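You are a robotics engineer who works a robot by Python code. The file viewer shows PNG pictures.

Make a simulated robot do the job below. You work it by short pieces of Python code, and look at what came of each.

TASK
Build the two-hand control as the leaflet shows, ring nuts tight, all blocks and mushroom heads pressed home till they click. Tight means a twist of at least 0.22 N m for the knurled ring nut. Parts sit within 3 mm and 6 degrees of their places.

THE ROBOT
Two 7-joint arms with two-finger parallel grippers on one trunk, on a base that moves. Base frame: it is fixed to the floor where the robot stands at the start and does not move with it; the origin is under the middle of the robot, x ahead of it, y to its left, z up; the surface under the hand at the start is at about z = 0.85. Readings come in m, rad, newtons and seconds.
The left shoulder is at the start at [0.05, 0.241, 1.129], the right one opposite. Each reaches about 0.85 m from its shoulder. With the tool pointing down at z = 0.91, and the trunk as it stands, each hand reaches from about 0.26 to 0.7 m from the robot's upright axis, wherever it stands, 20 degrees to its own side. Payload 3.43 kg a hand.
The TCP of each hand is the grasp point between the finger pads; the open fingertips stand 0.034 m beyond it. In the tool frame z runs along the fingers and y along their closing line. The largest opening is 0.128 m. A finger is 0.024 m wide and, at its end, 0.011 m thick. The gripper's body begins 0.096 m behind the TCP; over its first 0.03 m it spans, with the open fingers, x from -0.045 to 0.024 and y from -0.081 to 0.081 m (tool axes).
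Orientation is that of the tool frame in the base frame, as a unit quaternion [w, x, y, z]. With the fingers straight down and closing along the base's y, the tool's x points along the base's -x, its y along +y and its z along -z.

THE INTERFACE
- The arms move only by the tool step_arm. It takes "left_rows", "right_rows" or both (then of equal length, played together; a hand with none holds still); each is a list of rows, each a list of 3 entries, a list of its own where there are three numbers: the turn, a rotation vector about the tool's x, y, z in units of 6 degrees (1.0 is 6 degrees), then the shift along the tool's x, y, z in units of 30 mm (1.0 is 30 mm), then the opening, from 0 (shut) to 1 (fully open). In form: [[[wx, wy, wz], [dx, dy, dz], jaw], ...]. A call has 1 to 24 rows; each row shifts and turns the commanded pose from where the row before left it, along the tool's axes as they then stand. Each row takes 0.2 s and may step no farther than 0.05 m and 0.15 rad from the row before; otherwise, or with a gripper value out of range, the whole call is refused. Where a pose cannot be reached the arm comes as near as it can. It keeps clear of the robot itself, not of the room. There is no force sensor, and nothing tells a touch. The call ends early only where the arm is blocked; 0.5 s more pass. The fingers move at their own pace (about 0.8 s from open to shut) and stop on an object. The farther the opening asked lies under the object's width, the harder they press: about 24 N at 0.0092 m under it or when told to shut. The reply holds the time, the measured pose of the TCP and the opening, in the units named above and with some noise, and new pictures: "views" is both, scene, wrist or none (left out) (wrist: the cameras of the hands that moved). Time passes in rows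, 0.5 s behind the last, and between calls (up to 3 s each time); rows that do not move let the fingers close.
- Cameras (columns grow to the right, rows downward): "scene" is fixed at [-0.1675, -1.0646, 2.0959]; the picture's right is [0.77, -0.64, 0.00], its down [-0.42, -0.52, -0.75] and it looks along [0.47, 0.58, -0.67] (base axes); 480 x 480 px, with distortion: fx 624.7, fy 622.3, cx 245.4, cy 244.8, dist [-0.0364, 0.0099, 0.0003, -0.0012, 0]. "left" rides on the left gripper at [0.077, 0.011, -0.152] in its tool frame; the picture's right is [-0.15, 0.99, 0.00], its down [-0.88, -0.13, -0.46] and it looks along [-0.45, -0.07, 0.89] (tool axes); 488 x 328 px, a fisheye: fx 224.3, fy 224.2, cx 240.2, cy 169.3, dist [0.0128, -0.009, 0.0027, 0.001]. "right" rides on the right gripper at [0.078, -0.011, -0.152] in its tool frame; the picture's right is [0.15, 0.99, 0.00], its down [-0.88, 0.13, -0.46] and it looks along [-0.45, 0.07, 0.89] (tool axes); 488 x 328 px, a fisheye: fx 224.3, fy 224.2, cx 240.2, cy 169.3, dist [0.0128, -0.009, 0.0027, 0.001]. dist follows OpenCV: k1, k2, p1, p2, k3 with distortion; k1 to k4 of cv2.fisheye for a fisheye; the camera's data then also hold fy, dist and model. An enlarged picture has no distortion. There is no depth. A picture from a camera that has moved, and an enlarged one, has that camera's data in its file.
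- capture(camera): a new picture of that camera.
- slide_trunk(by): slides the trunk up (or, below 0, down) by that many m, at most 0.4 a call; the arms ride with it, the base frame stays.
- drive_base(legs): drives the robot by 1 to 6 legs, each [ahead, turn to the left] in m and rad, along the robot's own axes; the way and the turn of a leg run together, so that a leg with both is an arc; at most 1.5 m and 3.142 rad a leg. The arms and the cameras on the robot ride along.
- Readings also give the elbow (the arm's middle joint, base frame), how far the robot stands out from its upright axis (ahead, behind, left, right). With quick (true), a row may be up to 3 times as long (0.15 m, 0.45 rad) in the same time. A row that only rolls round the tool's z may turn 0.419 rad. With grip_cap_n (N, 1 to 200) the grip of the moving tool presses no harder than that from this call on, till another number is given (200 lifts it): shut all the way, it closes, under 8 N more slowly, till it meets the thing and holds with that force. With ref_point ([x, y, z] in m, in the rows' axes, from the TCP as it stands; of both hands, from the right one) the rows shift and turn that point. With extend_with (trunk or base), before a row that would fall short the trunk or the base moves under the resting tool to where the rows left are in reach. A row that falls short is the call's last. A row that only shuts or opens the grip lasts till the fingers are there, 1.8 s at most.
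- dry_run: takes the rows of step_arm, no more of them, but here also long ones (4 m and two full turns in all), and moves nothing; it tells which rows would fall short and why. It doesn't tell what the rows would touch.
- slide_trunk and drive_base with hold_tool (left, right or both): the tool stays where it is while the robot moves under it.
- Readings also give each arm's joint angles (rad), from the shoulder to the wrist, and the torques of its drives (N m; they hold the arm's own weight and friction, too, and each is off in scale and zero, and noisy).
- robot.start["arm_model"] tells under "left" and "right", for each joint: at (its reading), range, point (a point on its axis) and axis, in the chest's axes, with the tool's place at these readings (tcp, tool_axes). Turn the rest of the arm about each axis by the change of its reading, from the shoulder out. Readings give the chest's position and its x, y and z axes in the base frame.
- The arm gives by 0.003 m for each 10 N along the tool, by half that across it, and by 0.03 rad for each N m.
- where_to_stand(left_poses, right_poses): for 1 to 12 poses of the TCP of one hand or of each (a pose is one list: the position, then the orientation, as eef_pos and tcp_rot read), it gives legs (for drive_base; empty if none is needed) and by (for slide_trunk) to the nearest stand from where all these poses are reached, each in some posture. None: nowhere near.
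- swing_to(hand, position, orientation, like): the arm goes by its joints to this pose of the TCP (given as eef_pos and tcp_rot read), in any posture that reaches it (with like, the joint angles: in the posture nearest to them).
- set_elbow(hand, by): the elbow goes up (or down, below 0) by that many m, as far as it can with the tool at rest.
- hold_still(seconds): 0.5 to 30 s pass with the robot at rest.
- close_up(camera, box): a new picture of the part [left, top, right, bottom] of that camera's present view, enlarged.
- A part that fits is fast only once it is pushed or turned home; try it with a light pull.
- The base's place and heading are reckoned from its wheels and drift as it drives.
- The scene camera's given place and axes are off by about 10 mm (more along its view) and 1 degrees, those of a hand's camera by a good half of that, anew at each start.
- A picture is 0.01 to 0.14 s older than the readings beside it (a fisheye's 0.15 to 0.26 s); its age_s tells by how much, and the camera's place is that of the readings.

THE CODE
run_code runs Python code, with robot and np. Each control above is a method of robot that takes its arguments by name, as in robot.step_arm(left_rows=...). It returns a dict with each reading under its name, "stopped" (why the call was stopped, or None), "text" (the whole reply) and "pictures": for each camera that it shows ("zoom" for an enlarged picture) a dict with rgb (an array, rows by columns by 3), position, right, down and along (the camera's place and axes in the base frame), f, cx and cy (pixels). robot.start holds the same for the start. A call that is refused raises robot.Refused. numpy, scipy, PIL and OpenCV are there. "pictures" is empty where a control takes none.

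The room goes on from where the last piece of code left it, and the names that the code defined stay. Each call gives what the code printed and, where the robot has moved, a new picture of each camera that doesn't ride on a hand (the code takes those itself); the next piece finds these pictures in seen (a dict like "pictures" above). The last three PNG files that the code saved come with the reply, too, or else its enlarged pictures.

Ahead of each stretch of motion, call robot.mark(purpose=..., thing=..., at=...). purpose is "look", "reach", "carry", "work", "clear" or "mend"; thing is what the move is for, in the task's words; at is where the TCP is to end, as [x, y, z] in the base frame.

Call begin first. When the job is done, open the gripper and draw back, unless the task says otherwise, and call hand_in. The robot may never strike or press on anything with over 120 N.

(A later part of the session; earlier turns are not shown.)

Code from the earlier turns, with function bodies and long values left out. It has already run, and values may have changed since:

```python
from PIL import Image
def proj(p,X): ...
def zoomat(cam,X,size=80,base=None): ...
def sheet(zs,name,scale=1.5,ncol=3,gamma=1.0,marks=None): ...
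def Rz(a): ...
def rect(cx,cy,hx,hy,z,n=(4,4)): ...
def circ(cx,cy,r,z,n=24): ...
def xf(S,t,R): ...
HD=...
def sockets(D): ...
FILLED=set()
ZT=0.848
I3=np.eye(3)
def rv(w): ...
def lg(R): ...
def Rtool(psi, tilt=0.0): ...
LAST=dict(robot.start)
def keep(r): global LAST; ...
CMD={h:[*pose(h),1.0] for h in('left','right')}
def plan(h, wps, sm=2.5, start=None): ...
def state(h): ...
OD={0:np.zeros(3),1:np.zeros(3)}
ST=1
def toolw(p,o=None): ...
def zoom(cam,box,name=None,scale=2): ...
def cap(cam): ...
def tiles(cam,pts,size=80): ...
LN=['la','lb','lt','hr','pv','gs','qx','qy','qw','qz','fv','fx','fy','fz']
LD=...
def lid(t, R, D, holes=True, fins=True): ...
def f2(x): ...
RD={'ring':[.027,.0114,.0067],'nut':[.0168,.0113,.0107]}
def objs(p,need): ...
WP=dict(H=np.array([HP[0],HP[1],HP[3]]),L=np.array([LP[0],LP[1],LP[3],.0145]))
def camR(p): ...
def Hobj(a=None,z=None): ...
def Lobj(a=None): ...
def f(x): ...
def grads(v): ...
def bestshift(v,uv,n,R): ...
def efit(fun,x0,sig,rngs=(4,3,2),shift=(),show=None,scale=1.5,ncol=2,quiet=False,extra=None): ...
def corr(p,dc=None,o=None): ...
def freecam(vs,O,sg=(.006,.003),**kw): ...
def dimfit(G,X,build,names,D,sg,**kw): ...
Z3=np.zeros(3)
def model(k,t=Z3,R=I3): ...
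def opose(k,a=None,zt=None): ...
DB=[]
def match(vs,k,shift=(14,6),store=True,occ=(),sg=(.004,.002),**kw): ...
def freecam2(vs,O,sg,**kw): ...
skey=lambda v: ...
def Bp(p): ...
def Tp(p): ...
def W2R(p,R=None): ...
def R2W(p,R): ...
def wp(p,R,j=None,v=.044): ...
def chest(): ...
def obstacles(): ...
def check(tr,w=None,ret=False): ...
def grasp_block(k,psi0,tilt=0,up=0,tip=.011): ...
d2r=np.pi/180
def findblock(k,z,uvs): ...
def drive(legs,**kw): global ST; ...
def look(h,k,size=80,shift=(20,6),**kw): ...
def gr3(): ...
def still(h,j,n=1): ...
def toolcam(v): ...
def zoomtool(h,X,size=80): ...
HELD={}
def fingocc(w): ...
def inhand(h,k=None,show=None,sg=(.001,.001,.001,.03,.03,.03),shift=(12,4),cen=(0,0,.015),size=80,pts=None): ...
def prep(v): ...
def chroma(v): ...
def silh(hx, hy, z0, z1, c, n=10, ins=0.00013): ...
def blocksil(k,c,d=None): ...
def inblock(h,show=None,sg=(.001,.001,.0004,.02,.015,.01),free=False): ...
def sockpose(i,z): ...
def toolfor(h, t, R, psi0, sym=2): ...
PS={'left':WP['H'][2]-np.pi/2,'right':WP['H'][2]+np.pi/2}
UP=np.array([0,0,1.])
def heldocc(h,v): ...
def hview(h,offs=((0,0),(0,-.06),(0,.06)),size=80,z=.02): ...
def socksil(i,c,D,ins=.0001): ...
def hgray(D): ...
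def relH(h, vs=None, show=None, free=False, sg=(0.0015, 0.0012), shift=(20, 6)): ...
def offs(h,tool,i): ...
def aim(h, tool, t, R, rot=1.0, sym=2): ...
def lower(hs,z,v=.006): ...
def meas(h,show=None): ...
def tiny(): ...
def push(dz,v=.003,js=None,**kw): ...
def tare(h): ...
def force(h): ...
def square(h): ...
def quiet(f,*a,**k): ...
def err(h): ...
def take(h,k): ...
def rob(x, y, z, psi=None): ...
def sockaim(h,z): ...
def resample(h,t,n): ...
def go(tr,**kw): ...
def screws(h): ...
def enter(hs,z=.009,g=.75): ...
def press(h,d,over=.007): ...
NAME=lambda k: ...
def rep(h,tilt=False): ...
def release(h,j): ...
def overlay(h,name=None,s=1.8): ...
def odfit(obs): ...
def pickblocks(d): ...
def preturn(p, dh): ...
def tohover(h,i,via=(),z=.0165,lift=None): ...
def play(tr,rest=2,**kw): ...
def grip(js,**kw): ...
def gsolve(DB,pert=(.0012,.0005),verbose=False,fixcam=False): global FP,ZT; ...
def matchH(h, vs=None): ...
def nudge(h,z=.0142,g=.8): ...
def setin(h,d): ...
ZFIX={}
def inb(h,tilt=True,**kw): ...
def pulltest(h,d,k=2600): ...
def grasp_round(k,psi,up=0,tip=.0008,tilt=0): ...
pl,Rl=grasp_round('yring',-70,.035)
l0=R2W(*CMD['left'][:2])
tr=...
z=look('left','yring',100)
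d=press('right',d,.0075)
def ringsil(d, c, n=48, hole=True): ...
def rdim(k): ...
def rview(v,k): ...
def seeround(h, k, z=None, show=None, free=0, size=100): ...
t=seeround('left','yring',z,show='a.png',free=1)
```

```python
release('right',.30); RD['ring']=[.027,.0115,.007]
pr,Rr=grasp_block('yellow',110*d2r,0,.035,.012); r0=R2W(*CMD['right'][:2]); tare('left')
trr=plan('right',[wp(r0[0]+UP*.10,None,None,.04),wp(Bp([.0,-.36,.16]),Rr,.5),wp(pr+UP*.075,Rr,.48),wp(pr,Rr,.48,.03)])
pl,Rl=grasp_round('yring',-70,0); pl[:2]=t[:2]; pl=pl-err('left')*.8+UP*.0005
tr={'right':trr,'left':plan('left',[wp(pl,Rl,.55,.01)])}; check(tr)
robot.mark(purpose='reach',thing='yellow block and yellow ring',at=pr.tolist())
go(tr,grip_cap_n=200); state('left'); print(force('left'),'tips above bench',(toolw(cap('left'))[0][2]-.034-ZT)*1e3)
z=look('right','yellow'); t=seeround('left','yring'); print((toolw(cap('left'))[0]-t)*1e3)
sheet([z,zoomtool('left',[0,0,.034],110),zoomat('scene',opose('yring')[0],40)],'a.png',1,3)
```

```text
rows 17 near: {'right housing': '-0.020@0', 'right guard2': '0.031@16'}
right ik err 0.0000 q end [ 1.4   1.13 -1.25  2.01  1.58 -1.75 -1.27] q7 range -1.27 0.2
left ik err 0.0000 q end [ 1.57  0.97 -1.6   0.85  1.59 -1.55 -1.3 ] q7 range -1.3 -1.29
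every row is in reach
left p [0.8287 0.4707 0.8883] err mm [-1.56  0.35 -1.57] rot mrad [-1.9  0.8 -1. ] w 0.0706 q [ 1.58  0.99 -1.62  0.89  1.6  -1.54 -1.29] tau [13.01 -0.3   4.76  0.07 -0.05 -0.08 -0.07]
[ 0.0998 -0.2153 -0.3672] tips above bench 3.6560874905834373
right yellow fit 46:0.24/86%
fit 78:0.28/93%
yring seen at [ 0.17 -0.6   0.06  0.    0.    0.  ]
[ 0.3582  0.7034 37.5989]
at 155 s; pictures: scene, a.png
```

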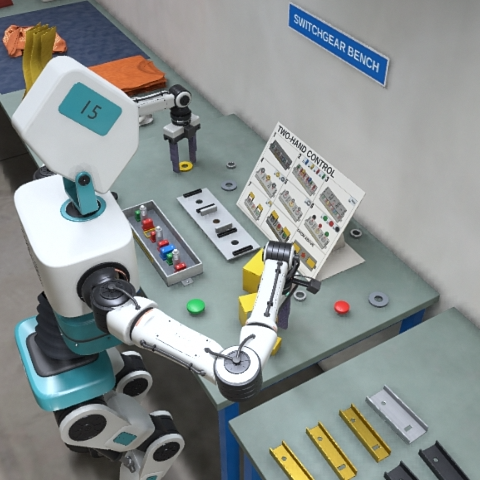

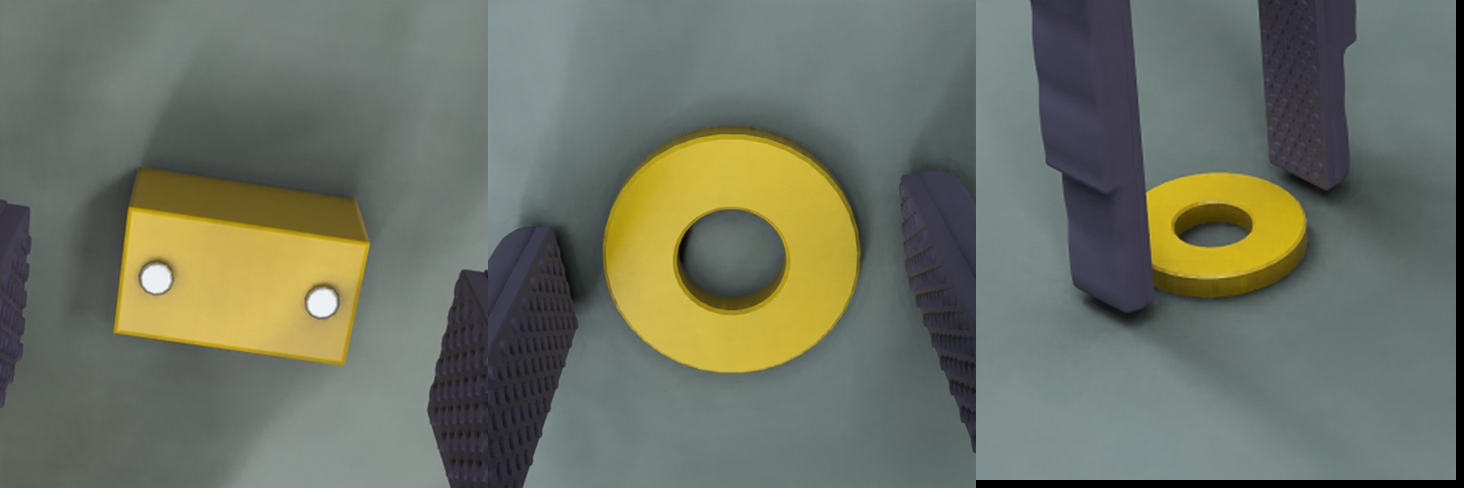

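```python
p,R=grasp_block('yellow',110*d2r,0,0,.012)
play({'right':plan('right',[wp(p-err('right')*.7,R,.44,.016)]),'left':plan('left',[(CMD['left'][0]-UP*.0028,None,.5,.002)],sm=1)}); print(force('left'))
grip({'left':0,'right':0},grip_cap_n=200); keep(robot.hold_still(seconds=.5))
ZFIX.clear(); take('right','yellow'); print('fk',HELD['right'][1]); inb('right'); ZFIX['right']=HELD['right'][1][2]
def inround(h,sg=(.001,.0004,.0007,.01,.02),show=None,size=110,hole=True,free=0):
    k,t0,R0=HELD[h]; v=rview(zoomtool(h,t0,size),k); cam=toolcam(v); fo=fingocc(v['w']); cl=R0.T@(cam['position']-t0); d0=np.array(rdim(k)); S=ringsil(d0,cl,64,hole)
    P=lambda x:(t0+x[:3],rv([x[3],x[4],0])@R0)
    x=efit(lambda x:[(v,cam,xf(ringsil(d0+x[5:],cl,64,hole) if free else S,*P(x)),fo)],np.zeros(8),list(sg)+[0,free*.0004,free*.0005],shift=(12,4),show=show); t,R=P(x); HELD[h]=[k,t,R]
    print(h,k,'in hand mm',(t*1e3).round(2),'change',(x*1e3).round(2),'up',R[:,2].round(4),'w',v['w'])
take('left','yring'); print(HELD['left'][1]); inround('left',show='b.png')
z=zoomat('scene',Bp([0,.07,.03]),60); z2=zoomat('scene',Bp([0,-.07,.03]),60)
mk=[proj(corr(q),[Bp([s*.008,sockets(HD)[i][0],.0345]) for s in(-1,1) for i in FILLED if i!=2]+[Bp([s*.014,-.0575,.0345]) for s in(-1,1)]) for q in(z,z2)]; sheet([z,z2],'a.png',1.9,2,marks=mk)
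```

```text
[ 0.2261 -0.4685 -0.7818]
fk [-0.0004 -0.0007  0.0476]
fit 61:0.37/81%
right yellow in hand mm [-1.73 -0.15 47.41] change [-1.41  0.01 -0.    0.    7.81  1.37  0.    0.    0.    0.   -0.02  0.04] up [-0.0036  0.     -1.    ] x [ 0.0014 -1.     -0.    ]
[-0.0008 -0.0006  0.0344]
fit 94:0.29/93%
left yring in hand mm [ 0.58 -0.15 34.88] change [ 1.42  0.42  0.53 -2.74 12.02  0.    0.    0.  ] up [-0.0112 -0.003  -0.9999] w 0.0527
at 159 s; pictures: scene, b.png, a.png
```

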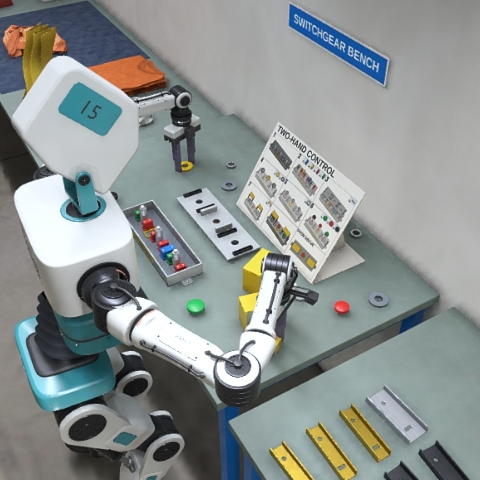

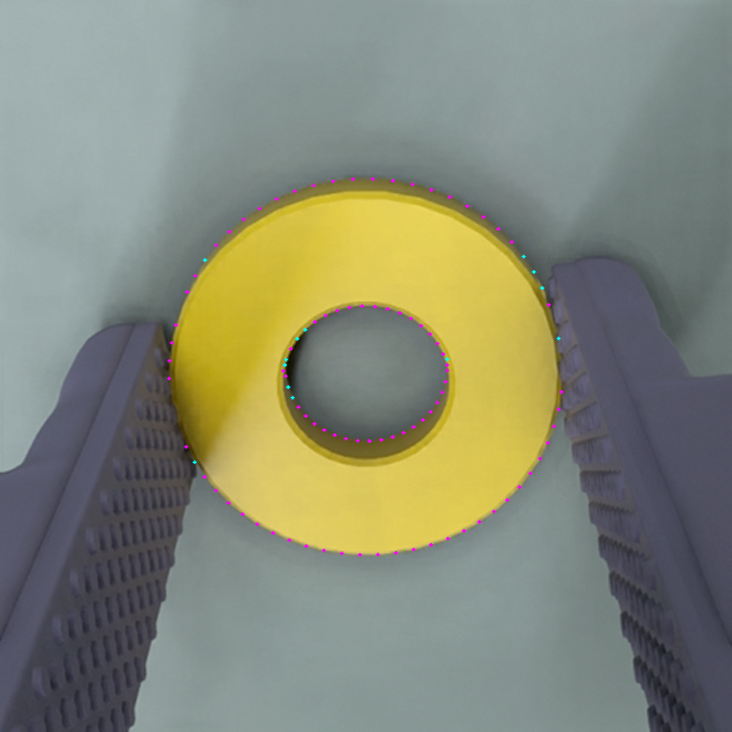

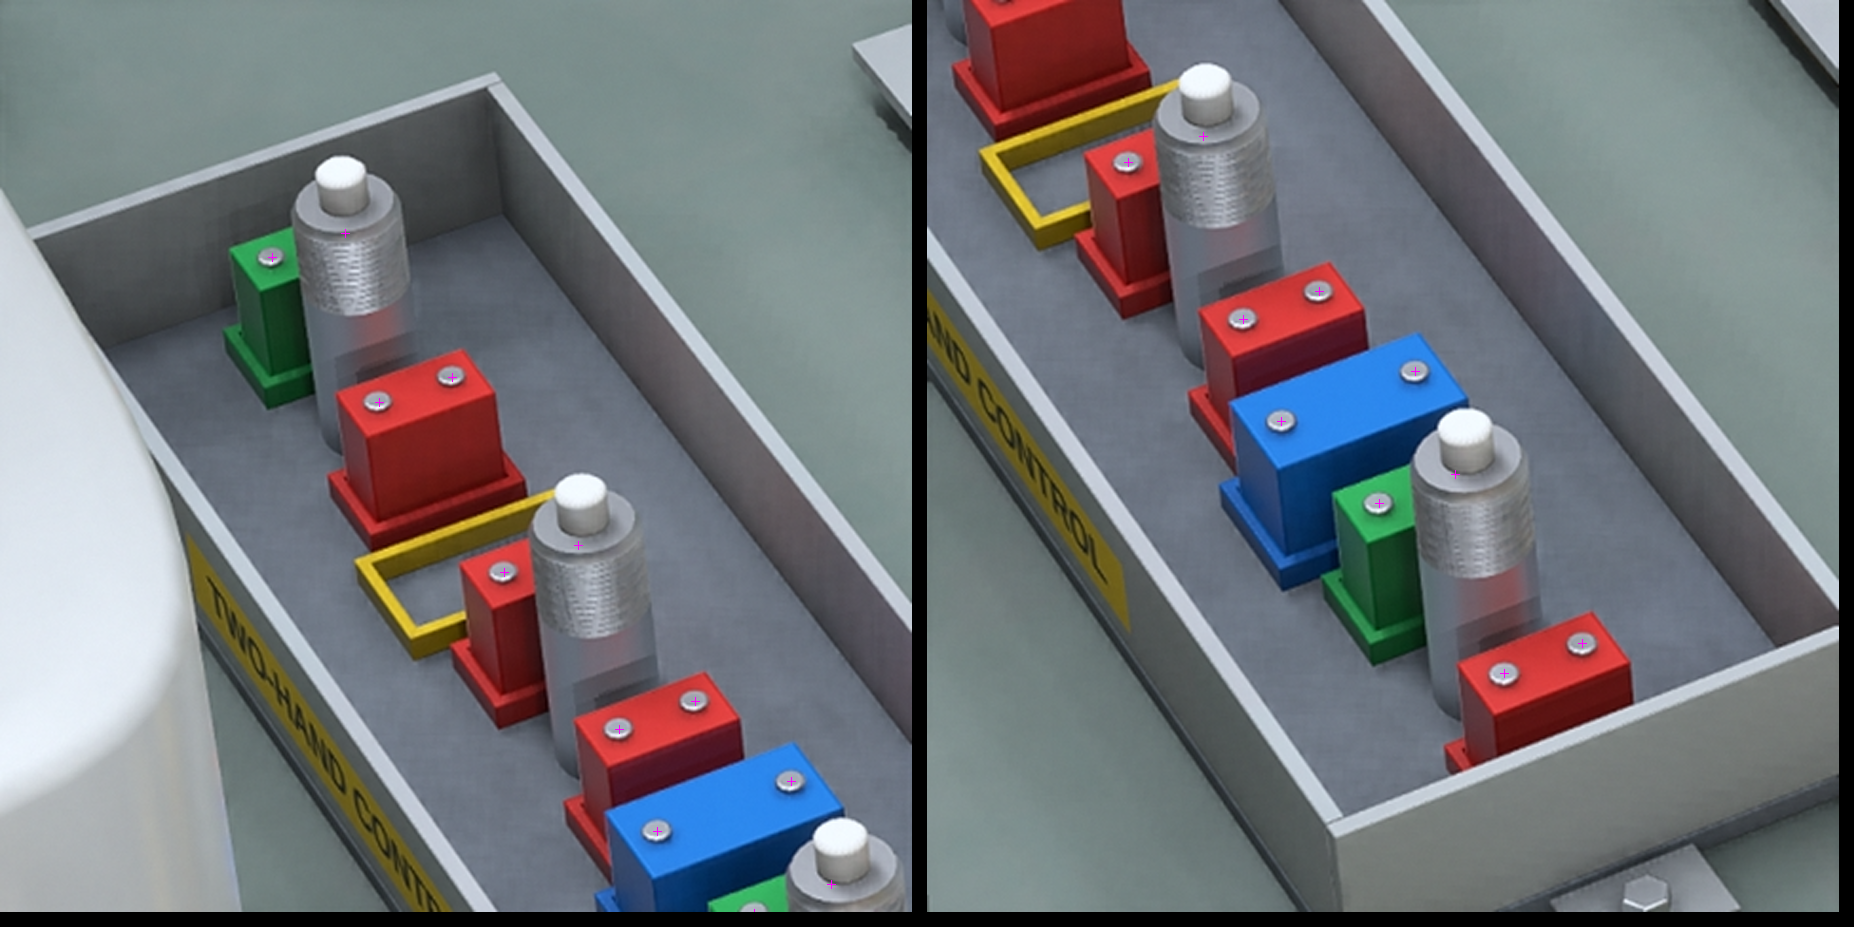

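```python
dh=41.5*d2r; r0=R2W(*CMD['right'][:2]); l0=R2W(*CMD['left'][:2]); zturn0=zoom('scene',[0,270,200,470]); o_turn0=R2W(*chest())
tr={'left':plan('left',[wp(l0[0]+UP*.05,None,None,.025),wp(preturn(Bp([-.09,.28,.16]),dh),Rtool(PS['left']-dh+15*d2r))]),
    'right':plan('right',[wp(r0[0]+UP*.12,None,None,.035),wp(preturn(Bp([.02,-.03,.165]),dh),Rtool(PS['right']-dh))])}
check(tr); tiny()
```

```text
rows 16 near: {'right guard2': '0.041@8'}
left ik err 0.0000 q end [ 1.8   0.79 -1.51  1.71  1.76 -1.77 -1.05] q7 range -1.3 -1.05
right ik err 0.0000 q end [ 1.81  0.54 -1.42  2.01  1.88 -1.72  0.62] q7 range -1.27 0.62
every row is in reach
at 159 s; pictures: scene, t.png
```

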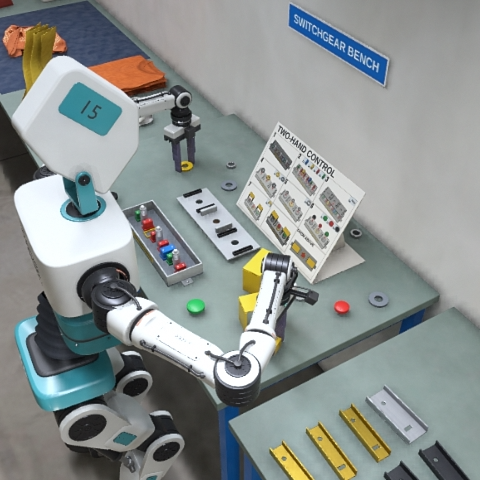

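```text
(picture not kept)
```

```python
robot.mark(purpose='carry',thing='yellow block and yellow ring',at=sockpose(5,.06)[0].tolist())
go(tr,rest=0); r=drive([[0,float(dh)]]); keep(robot.hold_still(seconds=.5))
OD[ST]=OD[ST]+.95*(OD[2]-OD[4])
Image.fromarray(np.hstack([overlay('left'),overlay('right')])).save('a.png')
```

```text
[0.1983, 0.0453, 0.511] [0.197, 0.0454, 1.1311] bench [-0.311  -0.1858  0.2804] 38.3
at 165 s; pictures: scene, a.png
```

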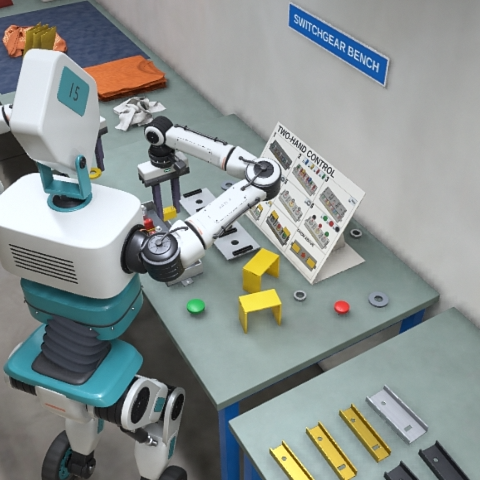

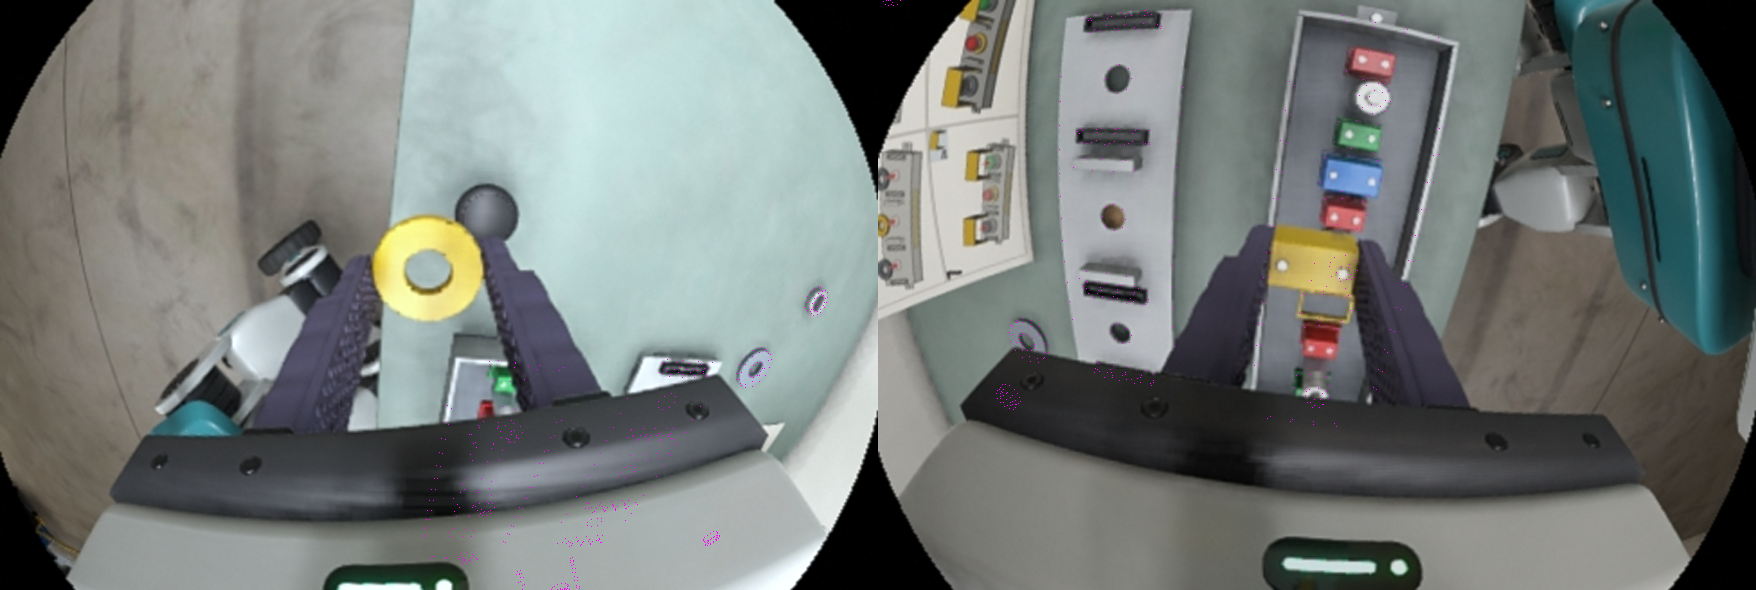

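```python
hv=tiles('right',[(0,-.12,.03),(0,-.05,.03)],90); match(hv,'H',shift=(20,6,4),occ=heldocc('right',hv[0])); lv=tiles('right',[(.19,-.1,.02),(.19,-.02,.02),(.19,.07,.02)],90); match(lv,'L',shift=(20,6,4)); look('left','nut2',60); look('left','gring1',60)
gsolve(DB); print(OD[ST]); quiet(inb,'right')
tr={'right':tohover('right',5)}; check(tr)
robot.mark(purpose='carry',thing='yellow block',at=tohover.p.tolist())
go(tr); tare('right'); state('right'); d=rep('right',True); print(relH.x*1e3); print([len(a) for a in efit.r],[round(float(np.median(abs(a))),2) for a in efit.r if len(a)])
sheet([zoomtool('right',[0,0,.04],70)],'a.png',1,1)
```

```text
fit 92:0.27/85% 62:0.32/88%
fit 143:0.21/90% 126:0.18/93% 112:0.18/95%
left nut2 fit 63:0.25/100%
left gring1 fit 8:0.13/100%
[-0.001   0.0044  0.0117]
rows 9 near: {'right housing': '-0.015@8'}
right ik err 0.0000 q end [ 1.66  0.28 -1.6   1.79  1.65 -1.54  0.62] q7 range 0.6 0.62
every row is in reach
right p [0.5457 0.2294 0.9161] err mm [1.29 0.31 1.2 ] rot mrad [ 1.3 -1.7  3.6] w 0.039 q [ 1.65  0.28 -1.6   1.78  1.64 -1.55  0.61] tau [13.27 -0.18  6.76 -0.29 -0.01  0.05  0.05]
right bottom [ 0.59  0.56 15.58] rot [6. 0. 3.] F [0. 0. 0.] in hand [-1.84 -0.14 47.41] w 0.039
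[-0.4324  1.5878 -0.7736 -0.7898  0.0081 -2.1542  0.      0.      0.      0.    ]
[39, 70, 37, 0, 28, 9] [0.35, 0.23, 0.4, 0.21, 0.05]
at 167 s; pictures: scene, a.png
```

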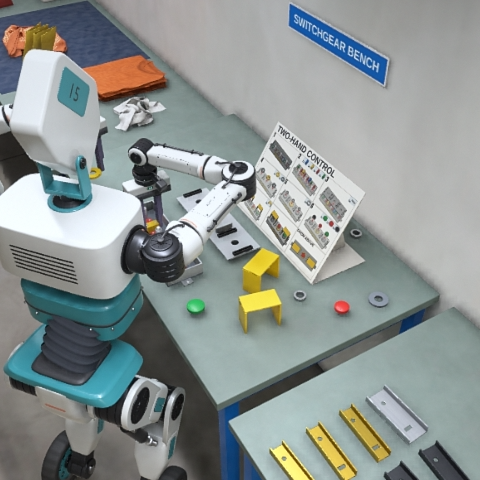

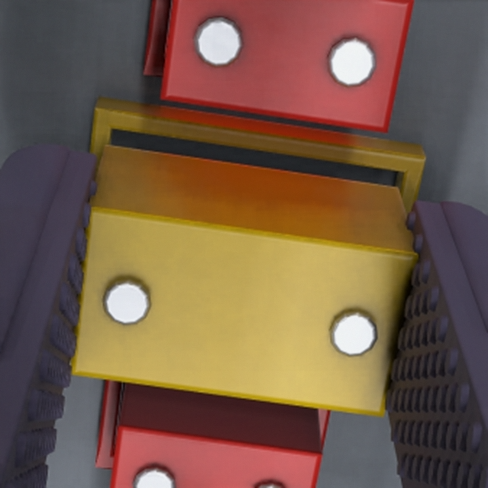

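```python
h='right'; d=setin(h,d)
if d[2]<.0113 and force(h)[2]<5:
    d=press(h,d,.008)
    if d[2]<.0078: pulltest(h,d,2600)
sheet([zoomtool('right',[0,0,.04],70)],'a.png',1,1)
```

```text
right bottom [-0.78  0.95 10.26] rot [ 5. -1.  2.] F [0.4 0.9 0.5] in hand [-1.82 -0.14 47.41] w 0.039
right bottom [-0.13  0.48  5.6 ] rot [ 3. -2.  2.] F [ 3.6 -4.1 20.6] in hand [-1.85 -0.18 47.41] w 0.039
right bottom [-0.06 -0.16  6.95] rot [ 3. -1.  3.] F [0.5 0.1 2.9] in hand [-1.22 -0.24 45.91] w 0.039
right bottom [-0.02 -0.02  9.1 ] rot [ 3. -1.  2.] F [-0.  0.  1.] in hand [-1.81 -0.23 46.98] w 0.0397
block rose mm 2.15 fingers slid mm 1.07
at 173 s; pictures: scene, a.png
```

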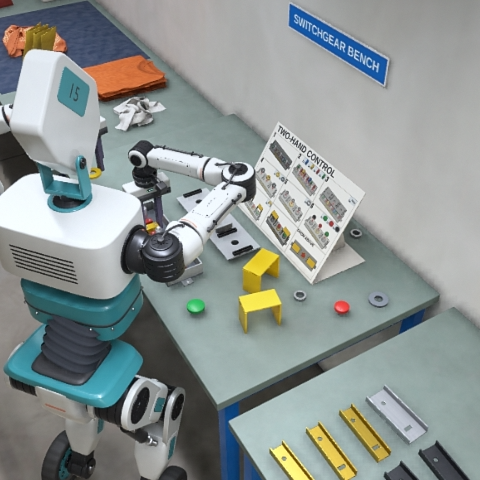

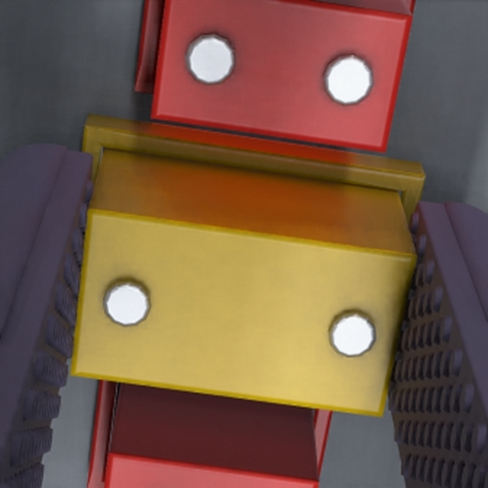

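```python
def pulltest(h,d,k=2600):
    ZFIX.pop(h,None); F=force(h)[2]; push({h:max(0,(F-1.5))/k+.0005},v=.005); d1=rep(h); z0=HELD[h][1][2]
    grip({h:0},grip_cap_n=1); push({h:.0014+max(0,force(h)[2]-1)/3000},v=.001); d2=rep(h)
    if HELD[h][1][2]-z0<.0004 and d2[2]-d1[2]<.001 and force(h)[2]>-1.5: push({h:.0008},v=.001); d2=rep(h)
    print('block rose mm',round((d2[2]-d1[2])*1e3,2),'fingers slid mm',round((HELD[h][1][2]-z0)*1e3,2)); return d2[2]-d1[2],HELD[h][1][2]-z0
robot.mark(purpose='mend',thing='yellow block',at=(CMD[h][0]+UP*.006).tolist())
grip({h:0},grip_cap_n=200); push({h:.0062},v=.003); tare(h); d=rep(h,True)
d=setin(h,d)
if d[2]<.0117 and force(h)[2]<5:
    d=press(h,d,.008)
    if d[2]<.0078: pulltest(h,d,2600)
tiny()
```

```text
right bottom [-1.17  0.55 13.58] rot [-0. -1.  3.] F [0. 0. 0.] in hand [-1.95 -0.18 47.45] w 0.0393
right bottom [ 0.05 -0.54  9.5 ] rot [ 1. -1.  1.] F [0.1 0.7 1.3] in hand [-1.74 -0.22 46.99] w 0.0393
right bottom [-0.07 -0.14  7.25] rot [ 1. -0.  2.] F [ 2.2 -1.8 18.5] in hand [-1.63 -0.25 46.69] w 0.0393
right bottom [-0.06 -0.07  7.06] rot [1. 0. 2.] F [0.4 0.1 4.8] in hand [-1.69 -0.24 46.83] w 0.0393
right bottom [-0.16  0.12  6.87] rot [ 5.  5. -2.] F [-2.2  2.5 -0.7] in hand [-2.21 -0.17 47.05] w 0.0396
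right bottom [-0.1  -0.05  6.79] rot [ 1.  3. -2.] F [-0.9  0.5 -4. ] in hand [-2.24 -0.23 47.32] w 0.0398
block rose mm -0.27 fingers slid mm 0.49
at 182 s; pictures: scene, t.png
```

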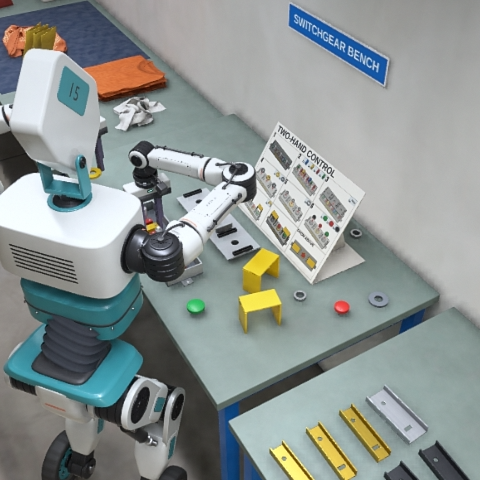

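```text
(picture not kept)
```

```python
release('right',.39)
def grasp_lid(up=0):
    t,R=opose('L'); Rt=Rtool(WP['L'][2]); return t+UP*(.0105+.034+up),Rt
pr,Rr=grasp_lid(.03); r0=R2W(*CMD['right'][:2])
tr={'right':plan('right',[wp(r0[0]+UP*.085,None,None,.035),wp(pr+UP*.04,Rr,1.),wp(pr,Rr,1.,.03)])}; check(tr)
robot.mark(purpose='reach',thing='lid',at=pr.tolist())
go(tr,grip_cap_n=200); state('right')
z=zoomat('scene',Bp([0,.07,.03]),60); z2=zoomat('scene',Bp([0,-.07,.03]),60); z3=zoomat('right',Bp([0,.05,.03]),110)
def screwpts(): return [Bp([s*(.014 if i in(2,5) else .008),sockets(HD)[i][0],.0345]) for s in(-1,1) for i in range(8)]
sheet([z,z2,z3],'a.png',1.3,3,marks=[proj(corr(q),screwpts()) for q in(z,z2,z3)])
Image.fromarray(overlay('right')).save('b.png')
```

```text
rows 18 near: {'right housing': '-0.016@0'}
right ik err 0.0000 q end [ 1.73  0.62 -1.66  1.56  1.7  -1.58  1.62] q7 range 0.62 1.62
every row is in reach
right p [0.7215 0.1384 0.9417] err mm [-0.59 -3.07  0.65] rot mrad [-1.1  2.3  7.4] w 0.1275 q [ 1.72  0.61 -1.65  1.56  1.7  -1.58  1.61] tau [14.3  -0.35  6.53 -0.23  0.    0.08 -0.01]
at 187 s; pictures: scene, a.png, b.png
```

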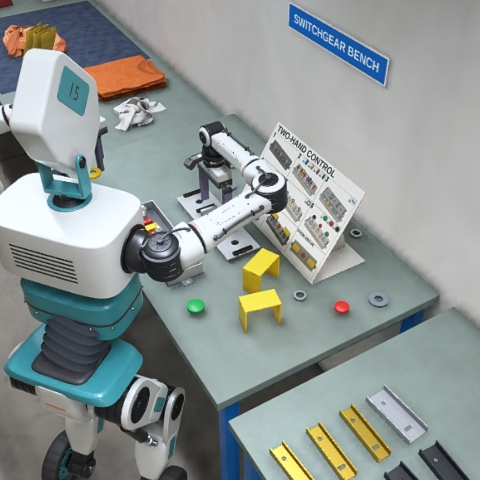

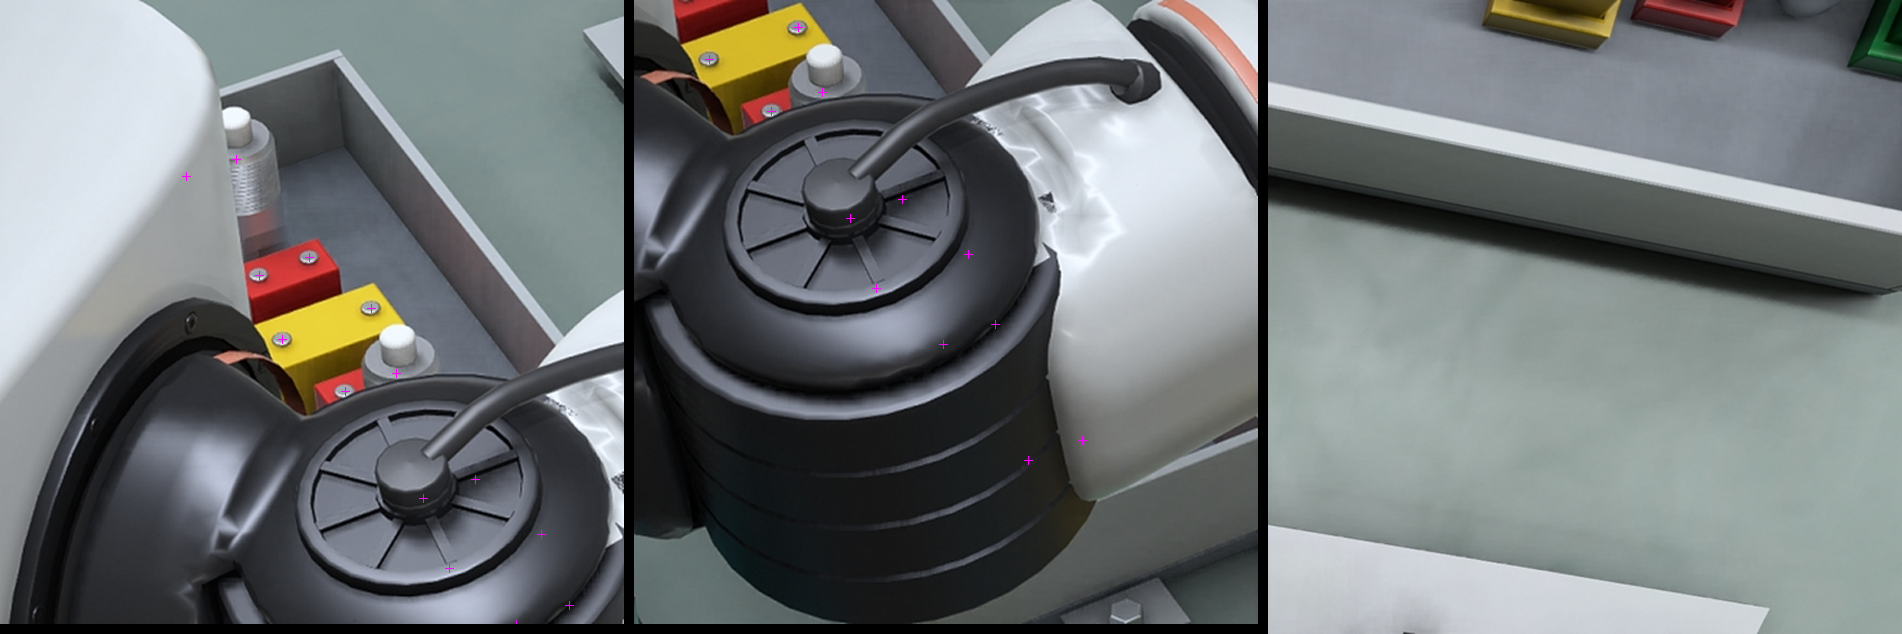

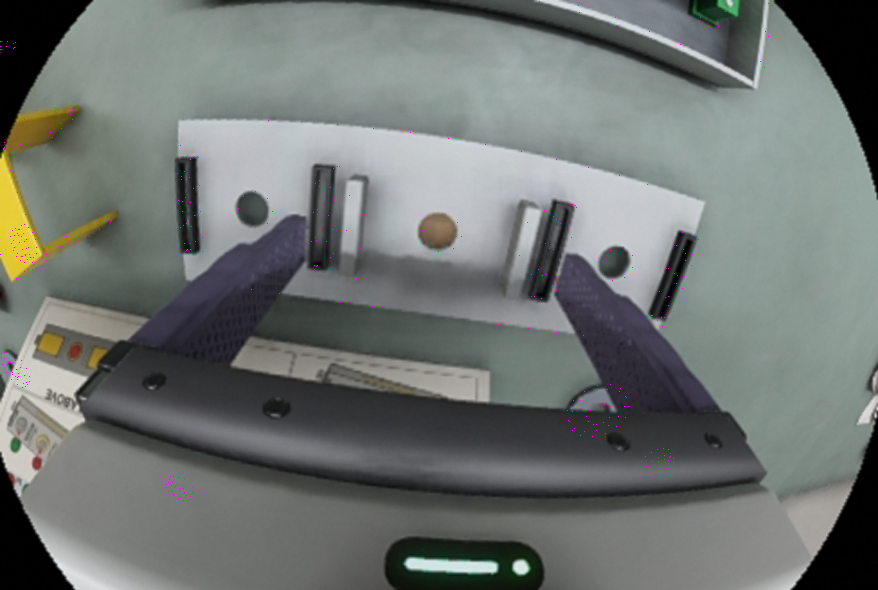

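```python
def lidviews(h,size=90):
    k,t0,R0=HELD[h]; return [zoomtool(h,t0+R0@np.array(c),size) for c in((0,-.135,0),(0,-.06,0),(0,0,0),(0,.06,0),(0,.135,0))]
def lidmodel(D):
    S,occ=lid(Z3,I3,D); E=[rect(0,0,D['la'],D['lb'],0,(16,60))]+[circ(0,v,D['hr'],0,32) for v in(-D['pv'],0,D['pv'])]; return np.vstack([S]+E),occ
def inlid(h,show=None,free=False,sg=(.002,.002,.002,.01,.01,.01),vs=None,xocc=()):
    k,t0,R0=HELD[h]; vs=vs or lidviews(h); cams=[toolcam(v) for v in vs]; fo=fingocc(vs[0]['w']); cache={}
    P=lambda x:(t0+x[:3],rv(x[3:6])@R0)
    def f(x):
        key=x[6:].tobytes()
        if key not in cache: cache[key]=lidmodel({n:LD[n]+a for n,a in zip(LN,x[6:])})
        S,occ=cache[key]; t,R=P(x); S=xf(S,t,R); occ=[('b',t+R@a[1],R,a[3]) for a in occ]+fo+list(xocc); return [(v,c,S,occ) for v,c in zip(vs,cams)]
    x=efit(f,np.zeros(6+len(LN)),list(sg)+[0 if n in('pv','lt') or not free else .0005 for n in LN],shift=(16,6,4),show=show,ncol=3,scale=1.2); t,R=P(x); HELD[h]=[k,t,R]
    if free: LD.update({n:LD[n]+float(a) for n,a in zip(LN,x[6:])}); print({k:round(a,5) for k,a in LD.items()})
    print('lid in hand mm',(t*1e3).round(2),'change',(x[:6]*1e3).round(2),'sd',(efit.sd[:6]*1e3).round(2))
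take('right','L'); inlid('right',show='a.png',free=True)
```

```text
fit 116:0.15/98% 91:0.31/94% 71:0.16/100% 117:0.24/100% 120:0.20/98%
{'la': 0.05502, 'lb': 0.17, 'lt': 0.004, 'hr': 0.01158, 'pv': 0.11502, 'gs': 0.04592, 'qx': 0.03149, 'qy': 0.00582, 'qw': 0.00262, 'qz': 0.00821, 'fv': 0.04806, 'fx': 0.02825, 'fy': 0.00534, 'fz': 0.01947}
lid in hand mm [-0.41  1.35 75.31] change [-0.19 -1.88  0.16 -0.34 -0.97 -2.46] sd [0.03 0.02 0.06 0.4  1.86 0.22]
at 187 s; pictures: a.png
```

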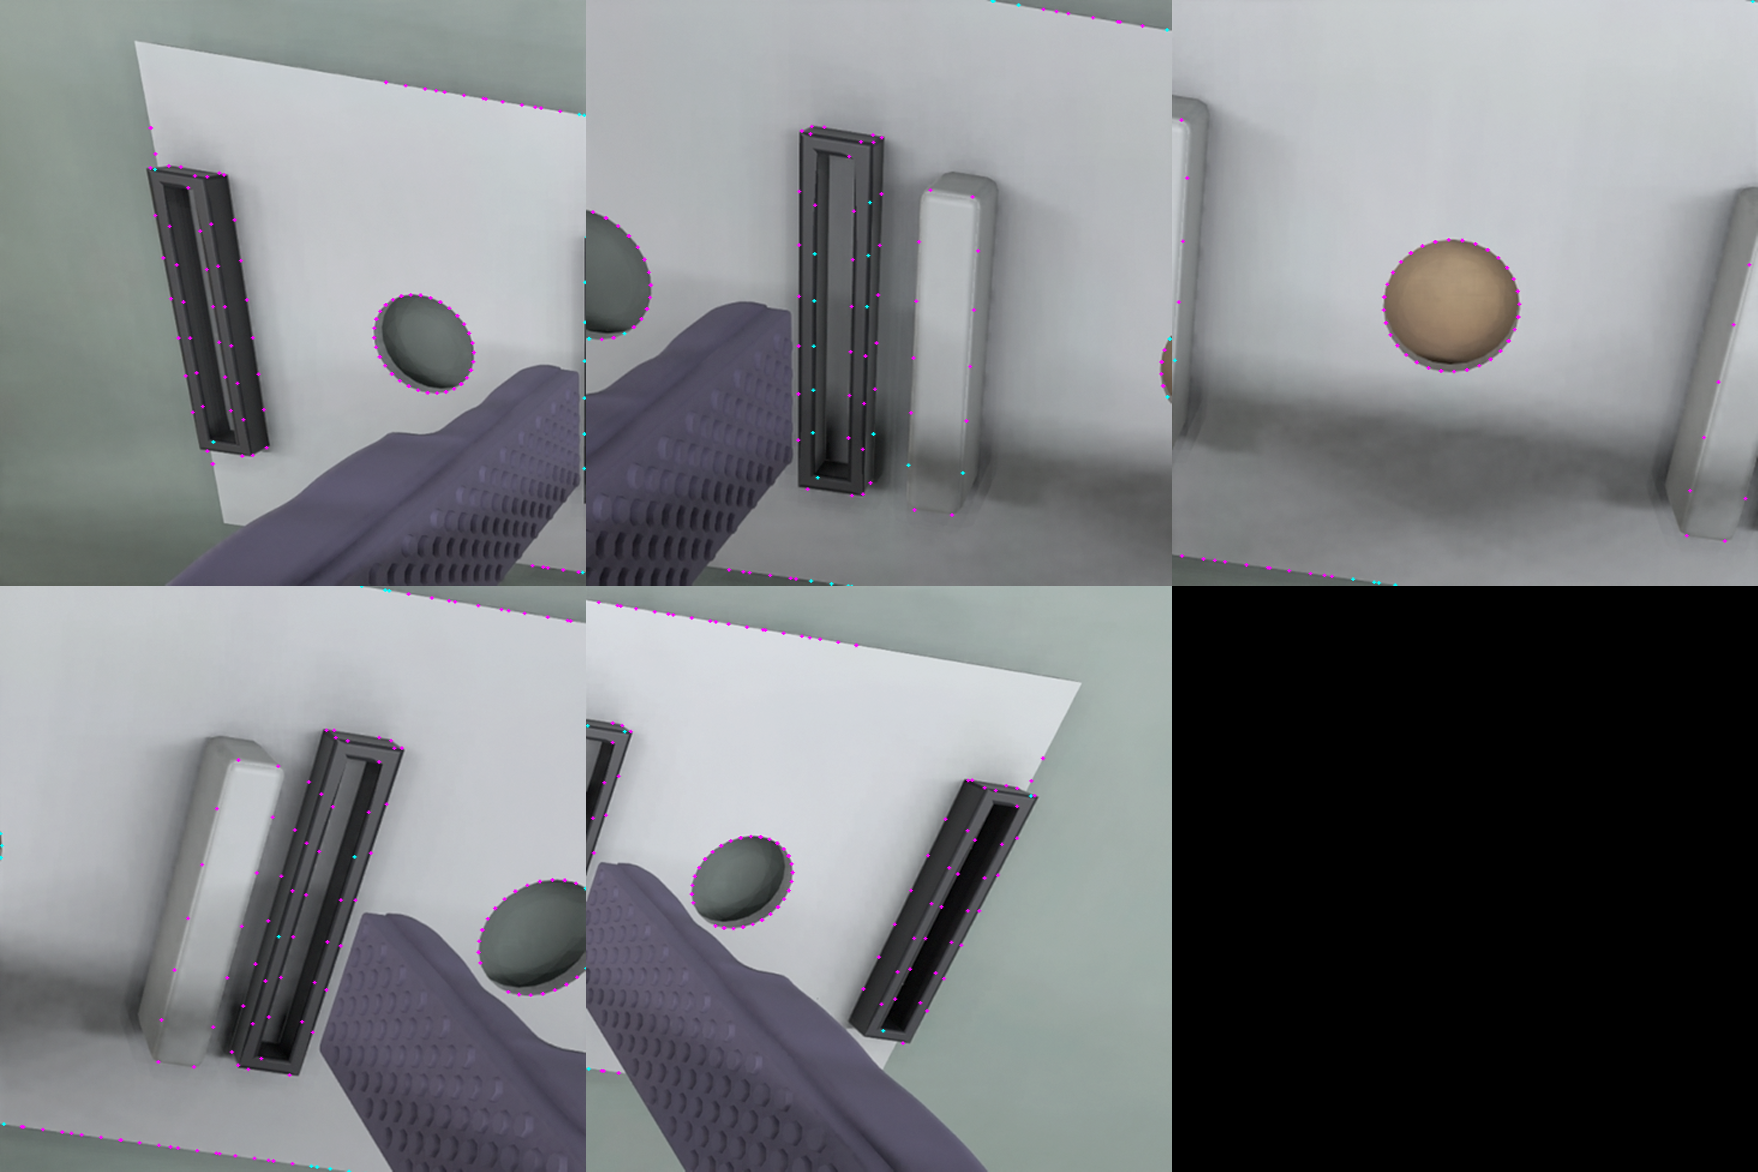

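```python
h='right'; k,t0,R0=HELD[h]; Rg=np.diag([-1.,1,-1]); dR=R0@Rg.T; w=lg(dR); print(w*1e3); dR=rv([0,0,w[2]]); tg=np.array([0,0,.0443])
p2=CMD[h][0]+CMD[h][1]@(t0-dR@tg); R2=CMD[h][1]@dR; tare(h)
robot.mark(purpose='reach',thing='lid',at=p2.tolist())
play({h:plan(h,[(p2,R2,.95,.012)])}); HELD[h]=[k,tg,dR.T@R0]; inlid(h); print(force(h))
if abs(HELD[h][1][2]-.0445)<.0017:
    grip({h:0},grip_cap_n=200); keep(robot.hold_still(seconds=.5)); inlid(h); print(LAST['right_grip_width'],force(h))
sheet([zoomtool(h,[0,0,.04],200)],'a.png',1.3,1)
```

```text
[-1.7901 -2.9954  4.9003]
fit 107:0.13/97% 53:0.35/92% 49:0.33/100% 66:0.33/96% 103:0.18/98%
lid in hand mm [ 0.19 -0.73 44.01] change [ 0.19 -0.73 -0.29 -0.93  1.24 -4.17] sd [0.02 0.03 0.03 0.37 1.43 0.24]
[ 0.1852  0.2854 -0.6951]
fit 111:0.14/97% 49:0.41/89% 49:0.14/100% 63:0.34/95% 119:0.17/97%
lid in hand mm [ 0.28 -0.17 43.77] change [ 0.09  0.56 -0.24 -0.72 -1.52  0.35] sd [0.02 0.03 0.03 0.35 1.52 0.22]
0.1058 [-0.4858 -0.0633 -0.7238]
at 190 s; pictures: scene, a.png
```

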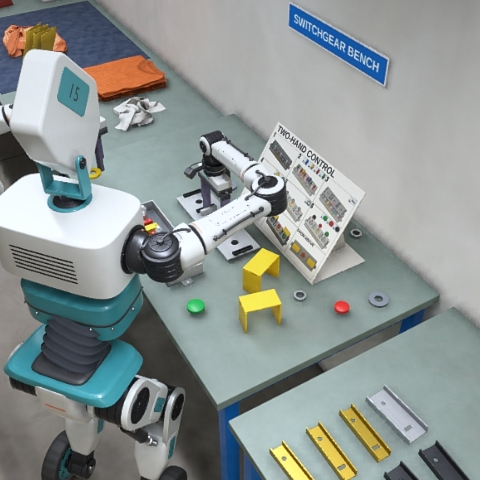

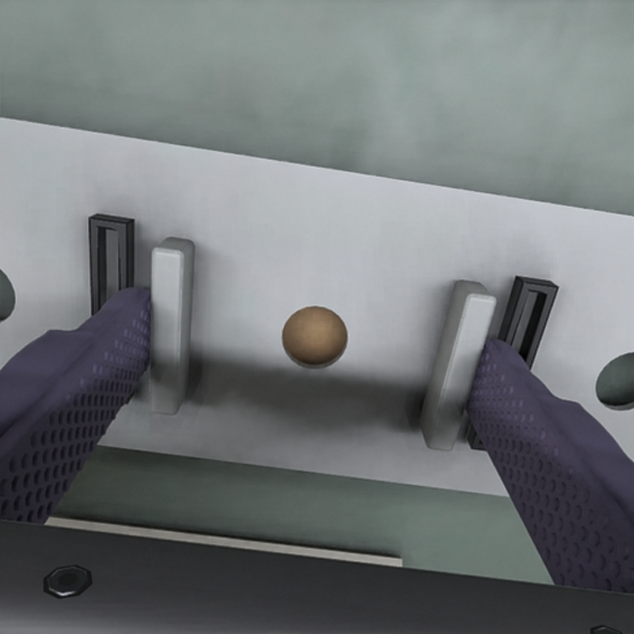

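```python
def lidpose(z): return Bp([0,0,z]),Rz(WP['H'][2])
pr,Rr=toolfor(h,*lidpose(.083),WP['H'][2]); r0=R2W(*CMD[h][:2]); pr=pr-err(h)*.5
tr={h:plan(h,[wp(r0[0]+UP*.09,None,None,.025),wp(pr+UP*.022,Rr,None,.03),wp(pr,Rr,None,.012)])}; check(tr)
robot.mark(purpose='carry',thing='lid',at=pr.tolist())
go(tr); print('weight',force(h)); state(h); tare(h); inlid(h,sg=(.001,.001,.001,.005,.03,.005))
vs=[zoomtool(h,HELD[h][1]+HELD[h][2]@np.array([0,v,-.008]),50) for v in(-.115,0,.115)]; c=[corr(v) for v in vs]
mk=[proj(a,[Bp([0,v,.072]) for v in(-.115,0,.115)]) for a in c]; sheet(vs,'a.png',1,3,marks=mk); Image.fromarray(overlay(h)).save('b.png')
```

```text
rows 15 near: {'right housing': '0.048@14'}
right ik err 0.0000 q end [ 1.86  0.43 -1.6   1.96  1.85 -1.56  2.22] q7 range 1.62 2.22
every row is in reach
weight [-0.7134 -0.1799 -0.6044]
right p [0.5362 0.174  0.979 ] err mm [ 0.37 -2.12  1.05] rot mrad [-2.2 -4.3  0.8] w 0.1058 q [ 1.85  0.42 -1.59  1.96  1.85 -1.57  2.22] tau [13.93  0.38  6.95 -1.57 -0.01  0.02  0.04]
fit 109:0.20/99% 49:0.34/83% 33:0.27/96% 60:0.22/98% 112:0.19/99%
lid in hand mm [ 0.25 -0.16 43.78] change [-0.02  0.01  0.   -0.09  0.54 -0.04] sd [0.02 0.03 0.03 0.38 1.55 0.23]
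at 194 s; pictures: scene, a.png, b.png
```

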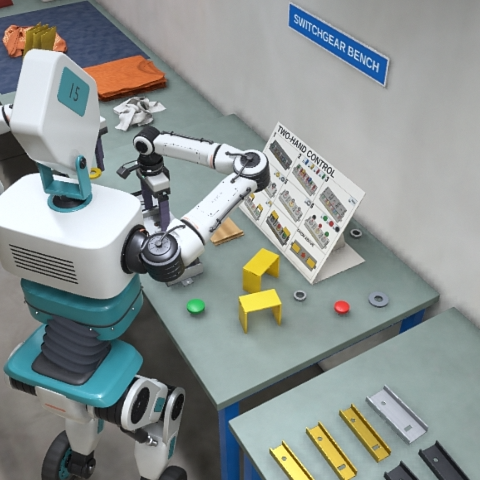

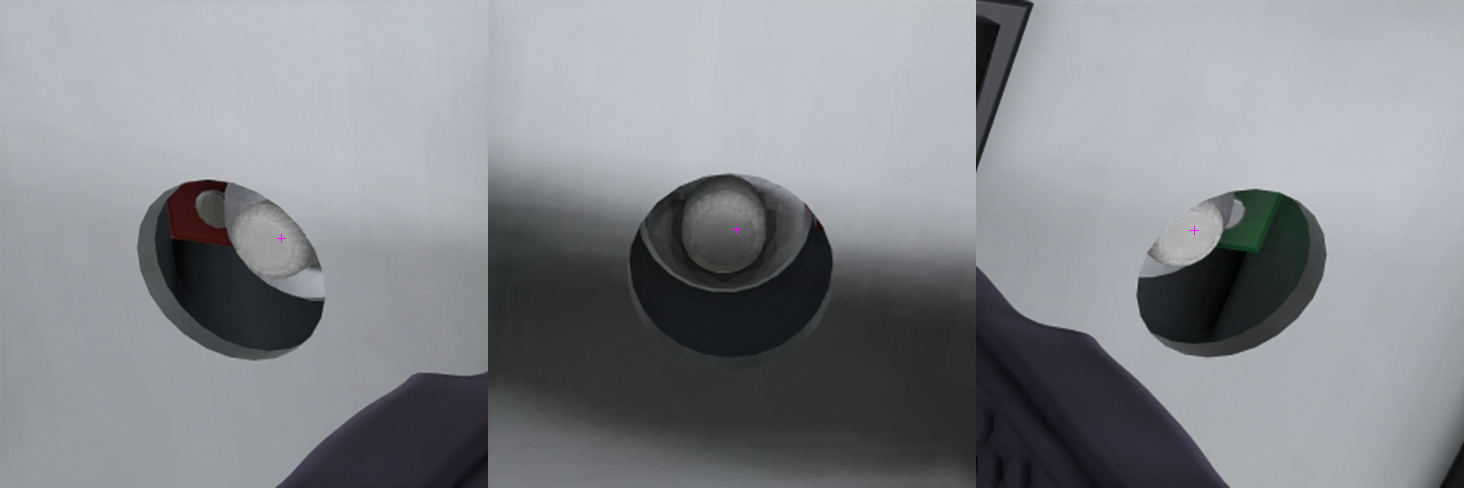

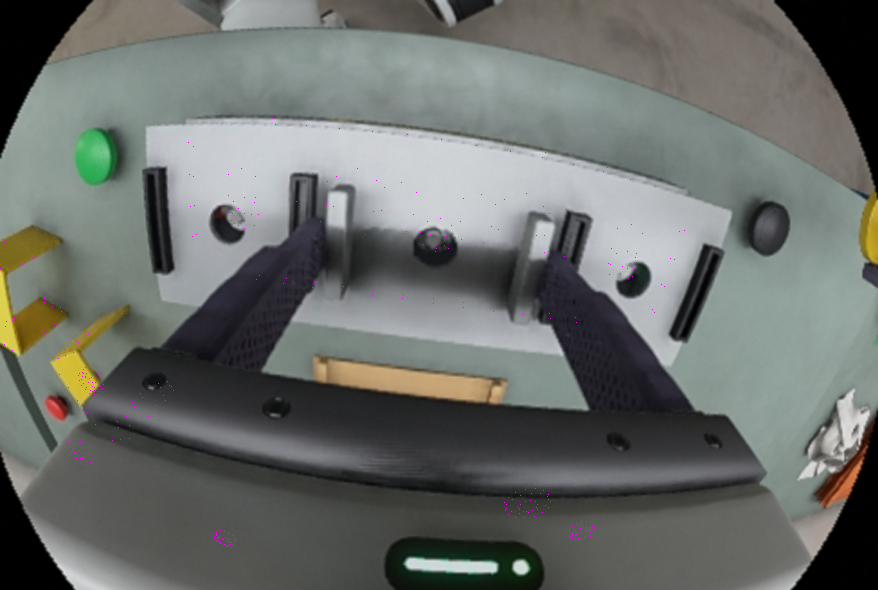

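```python
tw=toolw(cap(h)); p,R=aim(h,tw,*lidpose(.0715),rot=.7); play({h:plan(h,[wp(p,R,None,.005)],sm=1.5)}); print(force(h))
def postviews(h,size=45): return [zoomtool(h,HELD[h][1]+HELD[h][2]@np.array([0,v,-.003]),size) for v in(-.115,0,.115)]
vs=postviews(h); c=[corr(v) for v in vs]; t,R=opose('H')
mk=[[q for q in proj(a,xf(np.vstack([circ(0,v,.0098,.0637,16) for v in(-.115,0,.115)]+[circ(0,v,.004,.072,8) for v in(-.115,0,.115)]),t,R)[:,:3]) if 0<q[0]<488 and 0<q[1]<488] for a in c]; sheet(vs,'a.png',1.3,3,marks=mk,gamma=.8)
```

```text
[-0.0704  0.1749  1.2137]
at 195 s; pictures: scene, a.png
```

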